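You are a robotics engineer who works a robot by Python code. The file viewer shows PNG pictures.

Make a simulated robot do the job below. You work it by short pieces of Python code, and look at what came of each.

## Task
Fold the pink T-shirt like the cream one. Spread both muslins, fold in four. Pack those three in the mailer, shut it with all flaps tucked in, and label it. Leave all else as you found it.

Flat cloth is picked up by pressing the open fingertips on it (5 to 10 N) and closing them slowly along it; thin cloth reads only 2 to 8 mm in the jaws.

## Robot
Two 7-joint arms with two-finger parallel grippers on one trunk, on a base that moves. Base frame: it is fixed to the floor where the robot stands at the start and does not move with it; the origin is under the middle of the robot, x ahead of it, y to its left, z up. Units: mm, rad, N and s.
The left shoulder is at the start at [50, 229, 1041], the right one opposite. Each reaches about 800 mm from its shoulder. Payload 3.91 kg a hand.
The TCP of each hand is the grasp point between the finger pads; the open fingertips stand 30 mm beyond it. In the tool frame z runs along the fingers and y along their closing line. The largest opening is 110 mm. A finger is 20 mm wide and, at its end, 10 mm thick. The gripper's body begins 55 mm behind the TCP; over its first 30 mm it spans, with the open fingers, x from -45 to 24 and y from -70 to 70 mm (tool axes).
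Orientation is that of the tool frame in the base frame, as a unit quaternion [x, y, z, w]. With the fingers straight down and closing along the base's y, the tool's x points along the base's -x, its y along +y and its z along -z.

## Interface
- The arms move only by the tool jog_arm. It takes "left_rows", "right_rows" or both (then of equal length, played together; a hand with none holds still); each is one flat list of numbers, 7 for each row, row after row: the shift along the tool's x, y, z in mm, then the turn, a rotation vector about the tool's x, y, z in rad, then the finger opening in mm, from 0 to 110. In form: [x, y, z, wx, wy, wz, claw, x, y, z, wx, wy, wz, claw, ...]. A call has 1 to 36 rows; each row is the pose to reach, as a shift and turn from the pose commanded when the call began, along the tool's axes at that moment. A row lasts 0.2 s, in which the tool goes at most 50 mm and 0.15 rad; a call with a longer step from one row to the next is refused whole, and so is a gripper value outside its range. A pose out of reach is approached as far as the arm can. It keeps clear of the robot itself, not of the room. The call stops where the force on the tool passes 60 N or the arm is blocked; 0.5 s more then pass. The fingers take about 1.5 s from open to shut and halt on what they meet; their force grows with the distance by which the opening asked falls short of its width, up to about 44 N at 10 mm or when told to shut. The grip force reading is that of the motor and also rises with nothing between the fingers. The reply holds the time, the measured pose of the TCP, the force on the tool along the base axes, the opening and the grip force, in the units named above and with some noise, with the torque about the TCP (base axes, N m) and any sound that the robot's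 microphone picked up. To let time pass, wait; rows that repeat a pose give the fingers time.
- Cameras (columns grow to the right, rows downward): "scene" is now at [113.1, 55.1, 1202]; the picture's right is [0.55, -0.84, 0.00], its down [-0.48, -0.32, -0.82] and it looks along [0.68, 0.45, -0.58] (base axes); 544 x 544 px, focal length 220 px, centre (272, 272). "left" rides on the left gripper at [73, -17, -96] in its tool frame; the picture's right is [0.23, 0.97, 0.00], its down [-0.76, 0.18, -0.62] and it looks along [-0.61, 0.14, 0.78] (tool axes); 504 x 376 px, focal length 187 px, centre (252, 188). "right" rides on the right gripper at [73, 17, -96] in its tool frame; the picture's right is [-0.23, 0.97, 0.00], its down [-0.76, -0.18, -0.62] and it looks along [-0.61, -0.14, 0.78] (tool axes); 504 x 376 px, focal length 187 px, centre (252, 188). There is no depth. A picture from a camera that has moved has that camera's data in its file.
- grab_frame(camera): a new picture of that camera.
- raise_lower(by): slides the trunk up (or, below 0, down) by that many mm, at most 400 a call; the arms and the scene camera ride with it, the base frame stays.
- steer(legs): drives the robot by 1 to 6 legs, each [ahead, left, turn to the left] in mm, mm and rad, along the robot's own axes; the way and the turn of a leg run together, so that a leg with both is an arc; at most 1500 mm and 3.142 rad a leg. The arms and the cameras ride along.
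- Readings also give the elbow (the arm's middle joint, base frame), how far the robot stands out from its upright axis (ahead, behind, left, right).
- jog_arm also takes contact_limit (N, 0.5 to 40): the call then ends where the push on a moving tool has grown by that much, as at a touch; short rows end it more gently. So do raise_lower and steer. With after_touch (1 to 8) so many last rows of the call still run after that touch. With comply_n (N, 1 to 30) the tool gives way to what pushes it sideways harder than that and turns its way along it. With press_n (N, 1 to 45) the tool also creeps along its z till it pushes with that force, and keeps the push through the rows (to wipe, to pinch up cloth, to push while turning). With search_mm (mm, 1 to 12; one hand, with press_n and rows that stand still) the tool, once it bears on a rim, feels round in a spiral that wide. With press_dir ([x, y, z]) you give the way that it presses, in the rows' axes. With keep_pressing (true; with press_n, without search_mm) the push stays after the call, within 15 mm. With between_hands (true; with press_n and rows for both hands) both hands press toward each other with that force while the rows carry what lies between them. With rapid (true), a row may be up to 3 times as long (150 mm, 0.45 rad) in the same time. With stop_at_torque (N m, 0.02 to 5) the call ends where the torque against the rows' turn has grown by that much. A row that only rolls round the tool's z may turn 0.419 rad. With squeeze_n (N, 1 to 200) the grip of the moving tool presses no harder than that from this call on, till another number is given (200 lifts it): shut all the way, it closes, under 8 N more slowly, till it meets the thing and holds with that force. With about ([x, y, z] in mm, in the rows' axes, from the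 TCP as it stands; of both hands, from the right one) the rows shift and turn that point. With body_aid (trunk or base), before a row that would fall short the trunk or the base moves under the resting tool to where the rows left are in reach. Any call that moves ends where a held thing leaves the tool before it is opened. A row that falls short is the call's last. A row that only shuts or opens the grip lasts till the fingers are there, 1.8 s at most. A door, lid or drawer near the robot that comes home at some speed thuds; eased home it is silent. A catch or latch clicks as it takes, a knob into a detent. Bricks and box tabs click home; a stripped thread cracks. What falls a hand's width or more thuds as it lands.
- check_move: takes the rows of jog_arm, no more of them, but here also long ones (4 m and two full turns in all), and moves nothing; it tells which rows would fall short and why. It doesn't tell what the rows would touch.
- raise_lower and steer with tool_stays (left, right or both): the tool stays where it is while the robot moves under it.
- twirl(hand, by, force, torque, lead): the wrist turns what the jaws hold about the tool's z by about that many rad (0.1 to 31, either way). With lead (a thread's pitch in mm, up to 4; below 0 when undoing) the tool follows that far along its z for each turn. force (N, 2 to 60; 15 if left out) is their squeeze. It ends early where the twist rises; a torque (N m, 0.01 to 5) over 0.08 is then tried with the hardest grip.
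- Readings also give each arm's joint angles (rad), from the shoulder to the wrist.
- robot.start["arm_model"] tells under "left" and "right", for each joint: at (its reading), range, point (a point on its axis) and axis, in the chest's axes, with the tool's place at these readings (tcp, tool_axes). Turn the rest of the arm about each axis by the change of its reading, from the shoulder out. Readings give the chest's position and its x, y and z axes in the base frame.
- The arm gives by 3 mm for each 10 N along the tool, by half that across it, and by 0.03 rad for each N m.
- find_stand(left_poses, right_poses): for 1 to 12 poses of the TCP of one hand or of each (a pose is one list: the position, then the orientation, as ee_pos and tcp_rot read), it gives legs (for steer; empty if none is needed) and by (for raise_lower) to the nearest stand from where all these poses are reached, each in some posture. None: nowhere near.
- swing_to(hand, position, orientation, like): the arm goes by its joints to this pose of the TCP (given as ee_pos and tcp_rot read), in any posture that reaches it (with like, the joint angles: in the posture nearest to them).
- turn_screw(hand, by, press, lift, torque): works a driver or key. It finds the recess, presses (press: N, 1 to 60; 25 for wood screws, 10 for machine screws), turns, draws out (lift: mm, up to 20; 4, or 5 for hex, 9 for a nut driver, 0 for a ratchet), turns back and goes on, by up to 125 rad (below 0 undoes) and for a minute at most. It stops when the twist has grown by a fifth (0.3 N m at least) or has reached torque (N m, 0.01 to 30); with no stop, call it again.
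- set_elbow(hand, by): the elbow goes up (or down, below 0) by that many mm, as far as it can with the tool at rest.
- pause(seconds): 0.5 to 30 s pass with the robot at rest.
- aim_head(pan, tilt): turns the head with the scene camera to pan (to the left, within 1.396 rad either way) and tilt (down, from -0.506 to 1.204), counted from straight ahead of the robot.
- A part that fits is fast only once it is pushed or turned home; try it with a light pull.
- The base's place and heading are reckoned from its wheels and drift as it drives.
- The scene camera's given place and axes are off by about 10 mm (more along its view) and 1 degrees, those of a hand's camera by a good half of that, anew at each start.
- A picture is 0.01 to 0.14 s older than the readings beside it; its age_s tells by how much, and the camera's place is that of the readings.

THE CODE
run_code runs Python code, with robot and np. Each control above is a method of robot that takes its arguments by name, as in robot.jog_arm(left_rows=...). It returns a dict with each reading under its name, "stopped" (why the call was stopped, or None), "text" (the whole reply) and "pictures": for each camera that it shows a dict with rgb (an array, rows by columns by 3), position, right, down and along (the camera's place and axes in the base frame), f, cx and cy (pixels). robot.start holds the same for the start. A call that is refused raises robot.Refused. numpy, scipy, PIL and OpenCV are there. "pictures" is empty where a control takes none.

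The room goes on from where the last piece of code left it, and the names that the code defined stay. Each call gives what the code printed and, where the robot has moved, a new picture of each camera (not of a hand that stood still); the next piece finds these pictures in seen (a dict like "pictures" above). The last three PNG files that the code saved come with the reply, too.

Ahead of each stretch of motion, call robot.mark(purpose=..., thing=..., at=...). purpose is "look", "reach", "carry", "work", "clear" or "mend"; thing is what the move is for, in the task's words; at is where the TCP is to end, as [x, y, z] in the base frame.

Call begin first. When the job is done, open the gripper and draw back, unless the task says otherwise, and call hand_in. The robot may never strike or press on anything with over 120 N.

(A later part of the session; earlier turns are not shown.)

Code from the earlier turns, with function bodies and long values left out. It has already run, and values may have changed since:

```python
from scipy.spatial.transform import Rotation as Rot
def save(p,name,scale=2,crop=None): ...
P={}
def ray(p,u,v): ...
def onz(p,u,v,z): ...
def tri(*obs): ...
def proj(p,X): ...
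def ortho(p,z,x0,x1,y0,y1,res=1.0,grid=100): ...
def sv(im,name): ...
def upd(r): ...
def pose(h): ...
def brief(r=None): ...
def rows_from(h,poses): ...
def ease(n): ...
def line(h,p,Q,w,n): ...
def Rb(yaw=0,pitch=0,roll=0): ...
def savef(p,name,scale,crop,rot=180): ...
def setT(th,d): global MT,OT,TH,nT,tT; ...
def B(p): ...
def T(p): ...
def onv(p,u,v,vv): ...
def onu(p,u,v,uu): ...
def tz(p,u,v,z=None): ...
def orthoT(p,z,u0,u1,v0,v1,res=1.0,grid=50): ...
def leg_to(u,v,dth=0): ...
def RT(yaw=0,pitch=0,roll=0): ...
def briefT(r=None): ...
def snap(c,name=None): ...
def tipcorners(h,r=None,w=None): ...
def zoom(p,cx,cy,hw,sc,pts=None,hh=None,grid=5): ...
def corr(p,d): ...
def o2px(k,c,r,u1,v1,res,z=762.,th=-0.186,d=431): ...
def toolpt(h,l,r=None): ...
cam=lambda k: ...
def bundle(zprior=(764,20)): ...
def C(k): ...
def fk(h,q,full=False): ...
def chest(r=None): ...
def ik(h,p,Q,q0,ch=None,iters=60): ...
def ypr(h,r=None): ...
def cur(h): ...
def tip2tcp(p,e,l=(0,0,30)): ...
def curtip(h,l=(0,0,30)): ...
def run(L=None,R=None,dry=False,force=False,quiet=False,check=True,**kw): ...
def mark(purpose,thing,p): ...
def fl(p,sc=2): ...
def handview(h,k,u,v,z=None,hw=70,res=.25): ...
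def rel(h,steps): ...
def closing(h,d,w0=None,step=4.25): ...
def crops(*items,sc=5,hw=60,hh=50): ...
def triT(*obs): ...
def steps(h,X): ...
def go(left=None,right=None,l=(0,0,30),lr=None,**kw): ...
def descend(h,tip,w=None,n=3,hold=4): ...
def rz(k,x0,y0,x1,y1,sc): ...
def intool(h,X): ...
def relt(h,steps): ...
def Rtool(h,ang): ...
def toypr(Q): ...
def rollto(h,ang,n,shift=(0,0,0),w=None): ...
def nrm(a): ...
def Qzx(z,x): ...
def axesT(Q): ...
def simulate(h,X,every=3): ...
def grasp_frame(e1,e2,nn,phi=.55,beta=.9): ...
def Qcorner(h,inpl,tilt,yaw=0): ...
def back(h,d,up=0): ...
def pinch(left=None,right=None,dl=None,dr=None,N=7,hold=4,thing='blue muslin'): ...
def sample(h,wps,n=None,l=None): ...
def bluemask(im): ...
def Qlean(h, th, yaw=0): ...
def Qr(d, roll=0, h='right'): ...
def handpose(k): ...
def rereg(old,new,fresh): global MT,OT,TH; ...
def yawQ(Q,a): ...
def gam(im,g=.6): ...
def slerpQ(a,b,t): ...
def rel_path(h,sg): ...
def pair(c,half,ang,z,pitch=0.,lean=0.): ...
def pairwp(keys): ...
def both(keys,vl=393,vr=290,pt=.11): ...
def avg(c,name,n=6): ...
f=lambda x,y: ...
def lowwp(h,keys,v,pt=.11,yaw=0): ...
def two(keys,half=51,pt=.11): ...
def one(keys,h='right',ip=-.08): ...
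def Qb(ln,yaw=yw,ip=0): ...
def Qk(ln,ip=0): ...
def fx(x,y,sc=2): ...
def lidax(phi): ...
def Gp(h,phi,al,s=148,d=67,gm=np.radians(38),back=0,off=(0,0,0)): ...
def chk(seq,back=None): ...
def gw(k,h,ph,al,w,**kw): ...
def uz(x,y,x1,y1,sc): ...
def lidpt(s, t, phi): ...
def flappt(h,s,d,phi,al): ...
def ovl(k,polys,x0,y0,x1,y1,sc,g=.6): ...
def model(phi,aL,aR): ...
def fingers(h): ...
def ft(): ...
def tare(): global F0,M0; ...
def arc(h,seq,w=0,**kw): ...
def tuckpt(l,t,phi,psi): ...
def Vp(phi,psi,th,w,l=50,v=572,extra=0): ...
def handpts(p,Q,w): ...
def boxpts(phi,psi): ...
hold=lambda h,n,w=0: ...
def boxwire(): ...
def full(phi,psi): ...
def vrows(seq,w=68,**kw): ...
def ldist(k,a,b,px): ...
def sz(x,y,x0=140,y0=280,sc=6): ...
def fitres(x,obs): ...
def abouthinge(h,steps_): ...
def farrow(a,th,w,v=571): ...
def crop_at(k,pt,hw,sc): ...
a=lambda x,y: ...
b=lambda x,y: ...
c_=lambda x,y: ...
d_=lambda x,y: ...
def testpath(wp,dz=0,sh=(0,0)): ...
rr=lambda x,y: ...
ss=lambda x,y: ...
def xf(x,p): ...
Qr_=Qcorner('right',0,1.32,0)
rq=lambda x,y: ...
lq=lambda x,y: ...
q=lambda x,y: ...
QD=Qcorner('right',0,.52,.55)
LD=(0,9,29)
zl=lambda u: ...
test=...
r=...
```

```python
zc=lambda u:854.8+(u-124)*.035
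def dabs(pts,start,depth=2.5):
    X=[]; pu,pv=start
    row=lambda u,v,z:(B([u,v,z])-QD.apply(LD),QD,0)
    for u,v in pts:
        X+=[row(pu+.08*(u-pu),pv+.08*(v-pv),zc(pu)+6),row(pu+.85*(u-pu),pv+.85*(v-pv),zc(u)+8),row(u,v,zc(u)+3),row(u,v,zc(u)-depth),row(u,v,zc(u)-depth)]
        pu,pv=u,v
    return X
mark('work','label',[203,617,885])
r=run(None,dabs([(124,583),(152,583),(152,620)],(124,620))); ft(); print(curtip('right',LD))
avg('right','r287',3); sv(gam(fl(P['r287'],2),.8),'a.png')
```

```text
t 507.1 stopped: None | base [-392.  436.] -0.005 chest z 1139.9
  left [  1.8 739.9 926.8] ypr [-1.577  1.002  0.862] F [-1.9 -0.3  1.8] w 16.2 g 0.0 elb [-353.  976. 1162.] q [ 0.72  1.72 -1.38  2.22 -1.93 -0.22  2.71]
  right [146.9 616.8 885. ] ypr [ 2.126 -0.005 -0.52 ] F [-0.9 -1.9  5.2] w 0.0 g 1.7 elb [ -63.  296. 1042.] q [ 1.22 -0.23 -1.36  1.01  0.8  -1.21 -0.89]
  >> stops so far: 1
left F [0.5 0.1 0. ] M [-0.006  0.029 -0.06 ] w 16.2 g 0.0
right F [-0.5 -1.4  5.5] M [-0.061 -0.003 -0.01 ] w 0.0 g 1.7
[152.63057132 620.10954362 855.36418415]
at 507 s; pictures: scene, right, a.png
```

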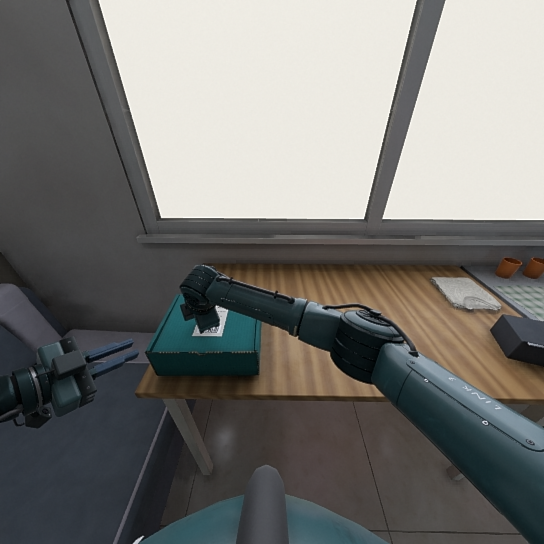

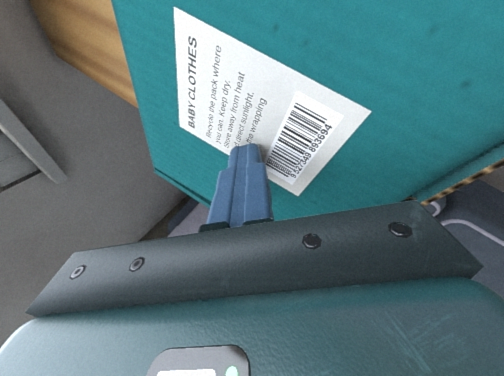

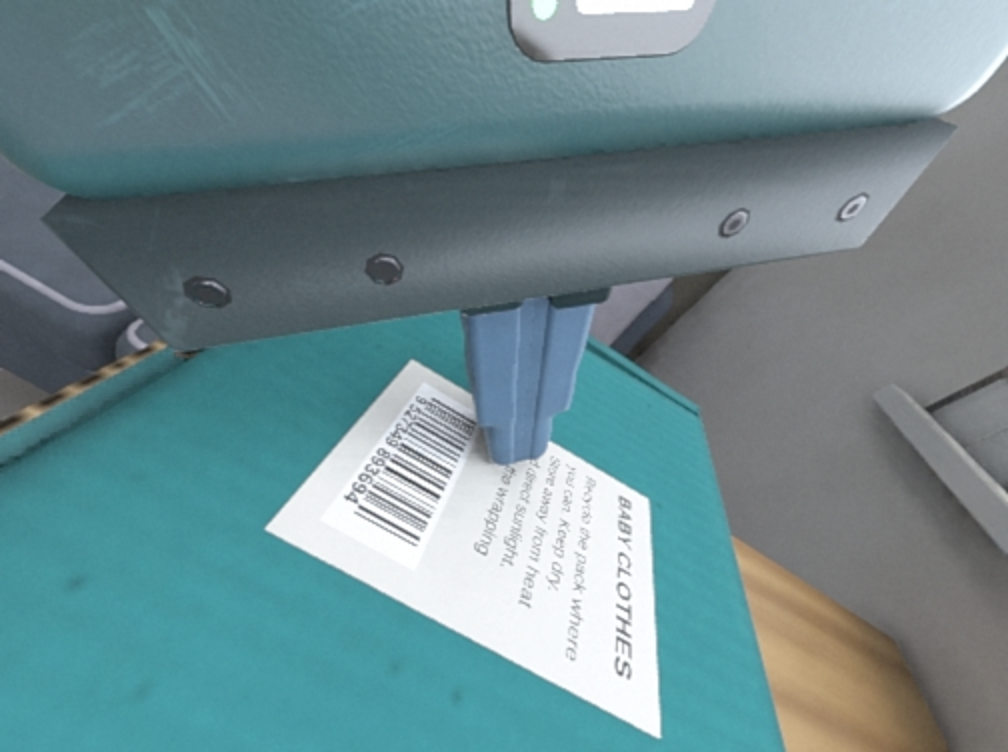

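```python
X=dabs([(181,620),(181,583),(209,583),(209,620)],(152,620),depth=3.2)
X=[(p+np.array([0,0,2.]),Q,w) for p,Q,w in X]   # commanded pose lies 2 mm under the measured one
r=run(None,X); ft(); print(curtip('right',LD))
avg('right','r288',3); sv(gam(fl(P['r288'],2),.8),'a.png')
```

```text
t 511.2 stopped: None | base [-392.  436.] -0.005 chest z 1139.8
  left [  1.8 740.  927.2] ypr [-1.577  1.     0.863] F [-2.1 -0.3  1.8] w 16.2 g 0.1 elb [-353.  976. 1162.] q [ 0.73  1.72 -1.38  2.22 -1.93 -0.22  2.71]
  right [204.  616.2 887.3] ypr [ 2.114  0.002 -0.523] F [-0.2 -1.7  6.2] w 0.0 g 1.8 elb [ -72.  339. 1066.] q [ 1.28 -0.38 -1.29  0.58  0.9  -1.07 -1.14]
  >> stops so far: 1
left F [0.3 0.1 0. ] M [-0.014  0.017 -0.03 ] w 16.2 g 0.1
right F [ 0.2 -1.2  6.5] M [-0.119 -0.066 -0.04 ] w 0.0 g 1.8
[209.67701383 619.69364629 857.67873803]
at 511 s; pictures: scene, right, a.png
```

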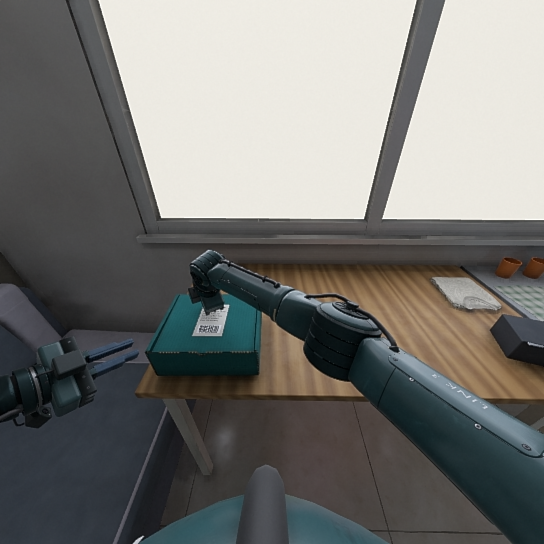

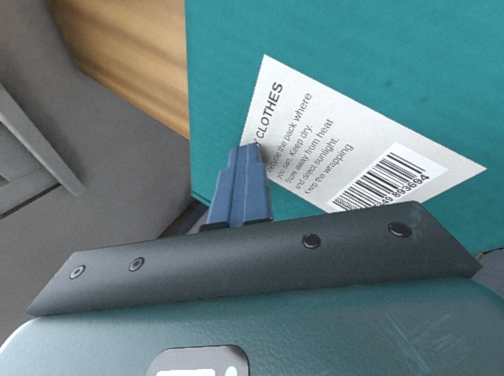

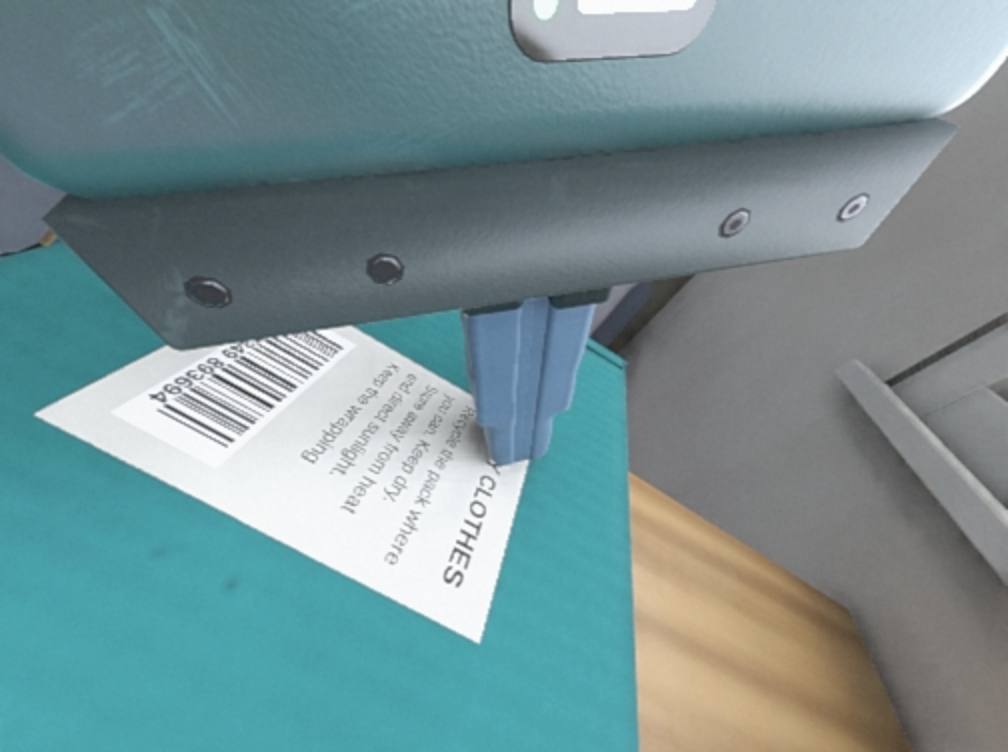

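```python
mark('clear','mailer',[45,340,1005])
pR=curtip('right'); pL=curtip('left'); QL=pose('left')[1]; zL=QL.apply([0,0,1])@MT
Rw=[(2,pR+[-4,-3,20],QD,0),(5,(165,545,935),Qcorner('right',0,.52,.45),30),(11,(70,350,980),Qcorner('right',0,.5,.2),70)]
Lw=[(2,pL,QL,16),(11,pL+[-45,90,45],QL,70)]
r=go(Lw,Rw,squeeze_n=200)
avg('scene','s289',6); avg('right','r289',4); avg('left','l289',4)
sv(ovl('s289',[],130,270,290,390,6,.8),'a.png'); sv(gam(fl(P['r289'],2),.8),'b.png'); sv(gam(fl(P['l289'],2),.7),'c.png')
```

```text
t 513.8 stopped: None | base [-392.  436.] -0.005 chest z 1139.8
  left [-42.9 830.1 971.3] ypr [-1.574  0.999  0.862] F [-2.2 -0.5  1.5] w 69.5 g 0.0 elb [-328.  930. 1303.] q [-0.    2.18 -1.    2.15 -2.04 -0.82  3.  ]
  right [  56.6  347.4 1004.2] ypr [ 1.777  0.001 -0.494] F [-1.1 -0.2 -0.2] w 69.5 g 0.2 elb [ -85.   53. 1066.] q [ 1.26  0.58 -1.12  2.11  1.01 -1.74 -0.46]
  >> stops so far: 1
at 514 s; pictures: scene, right, left, a.png, b.png, c.png
```

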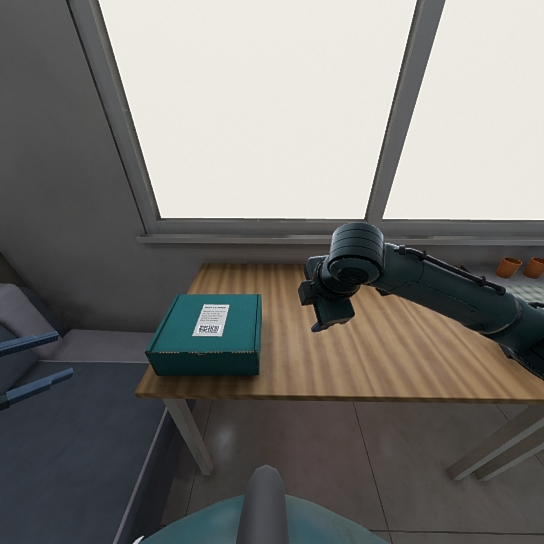

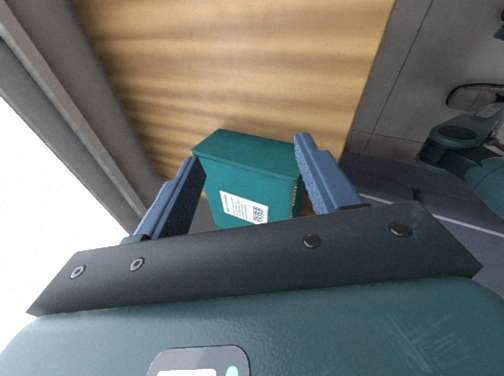

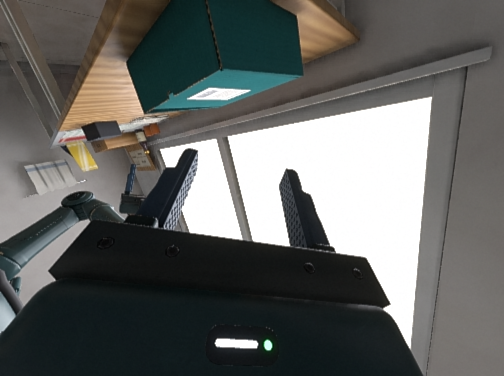

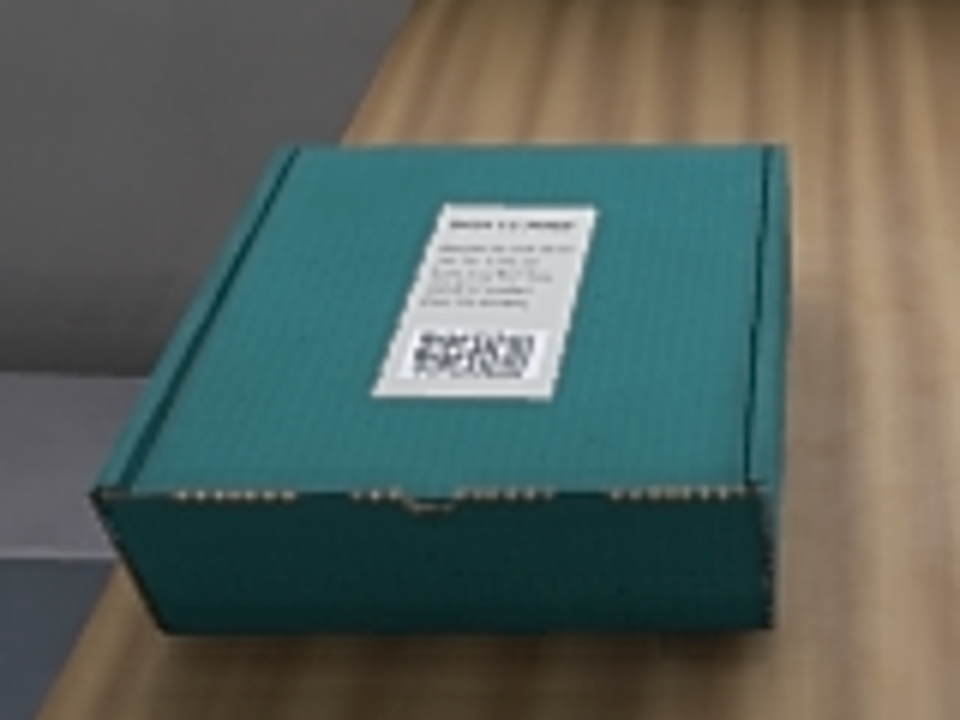

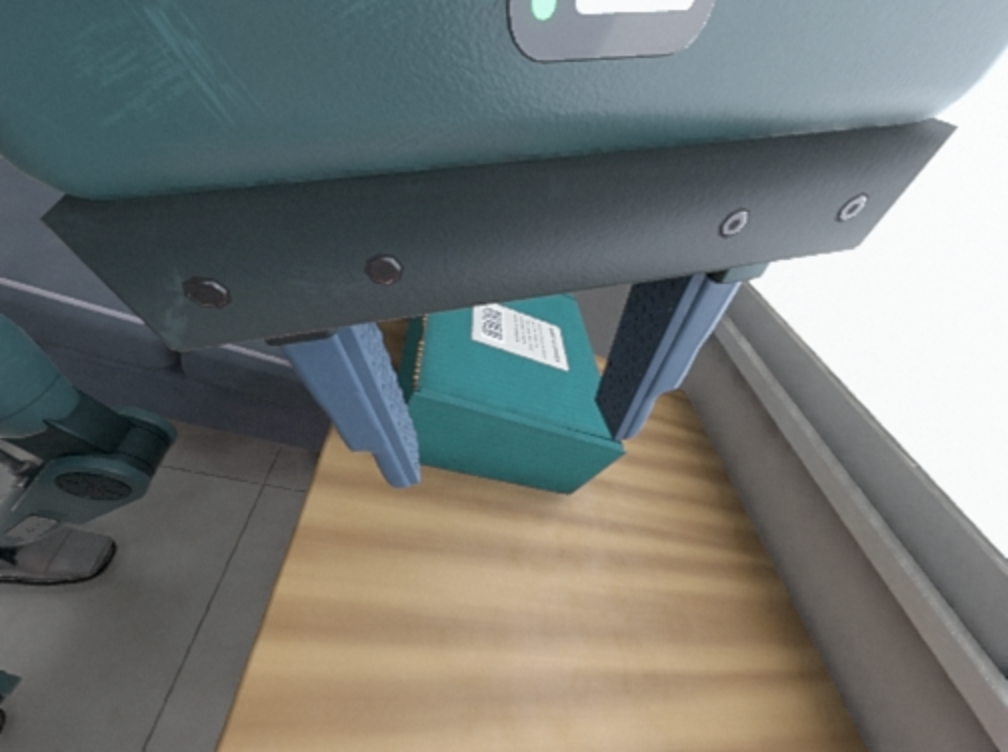

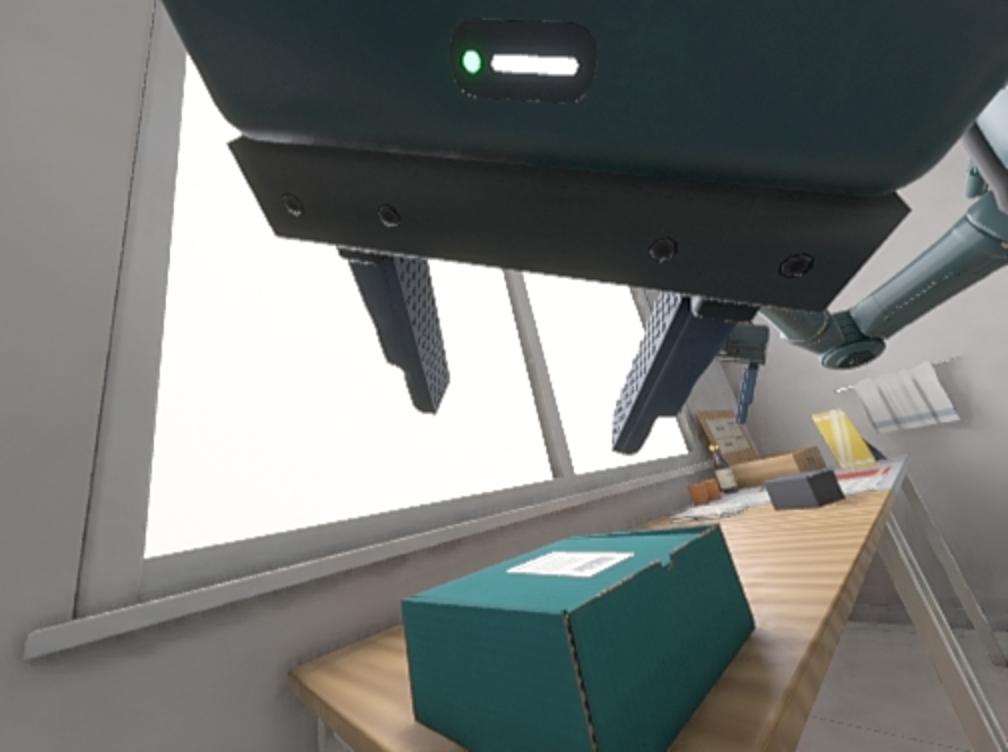

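Request:
hand_in()

```text
Handed in.
```

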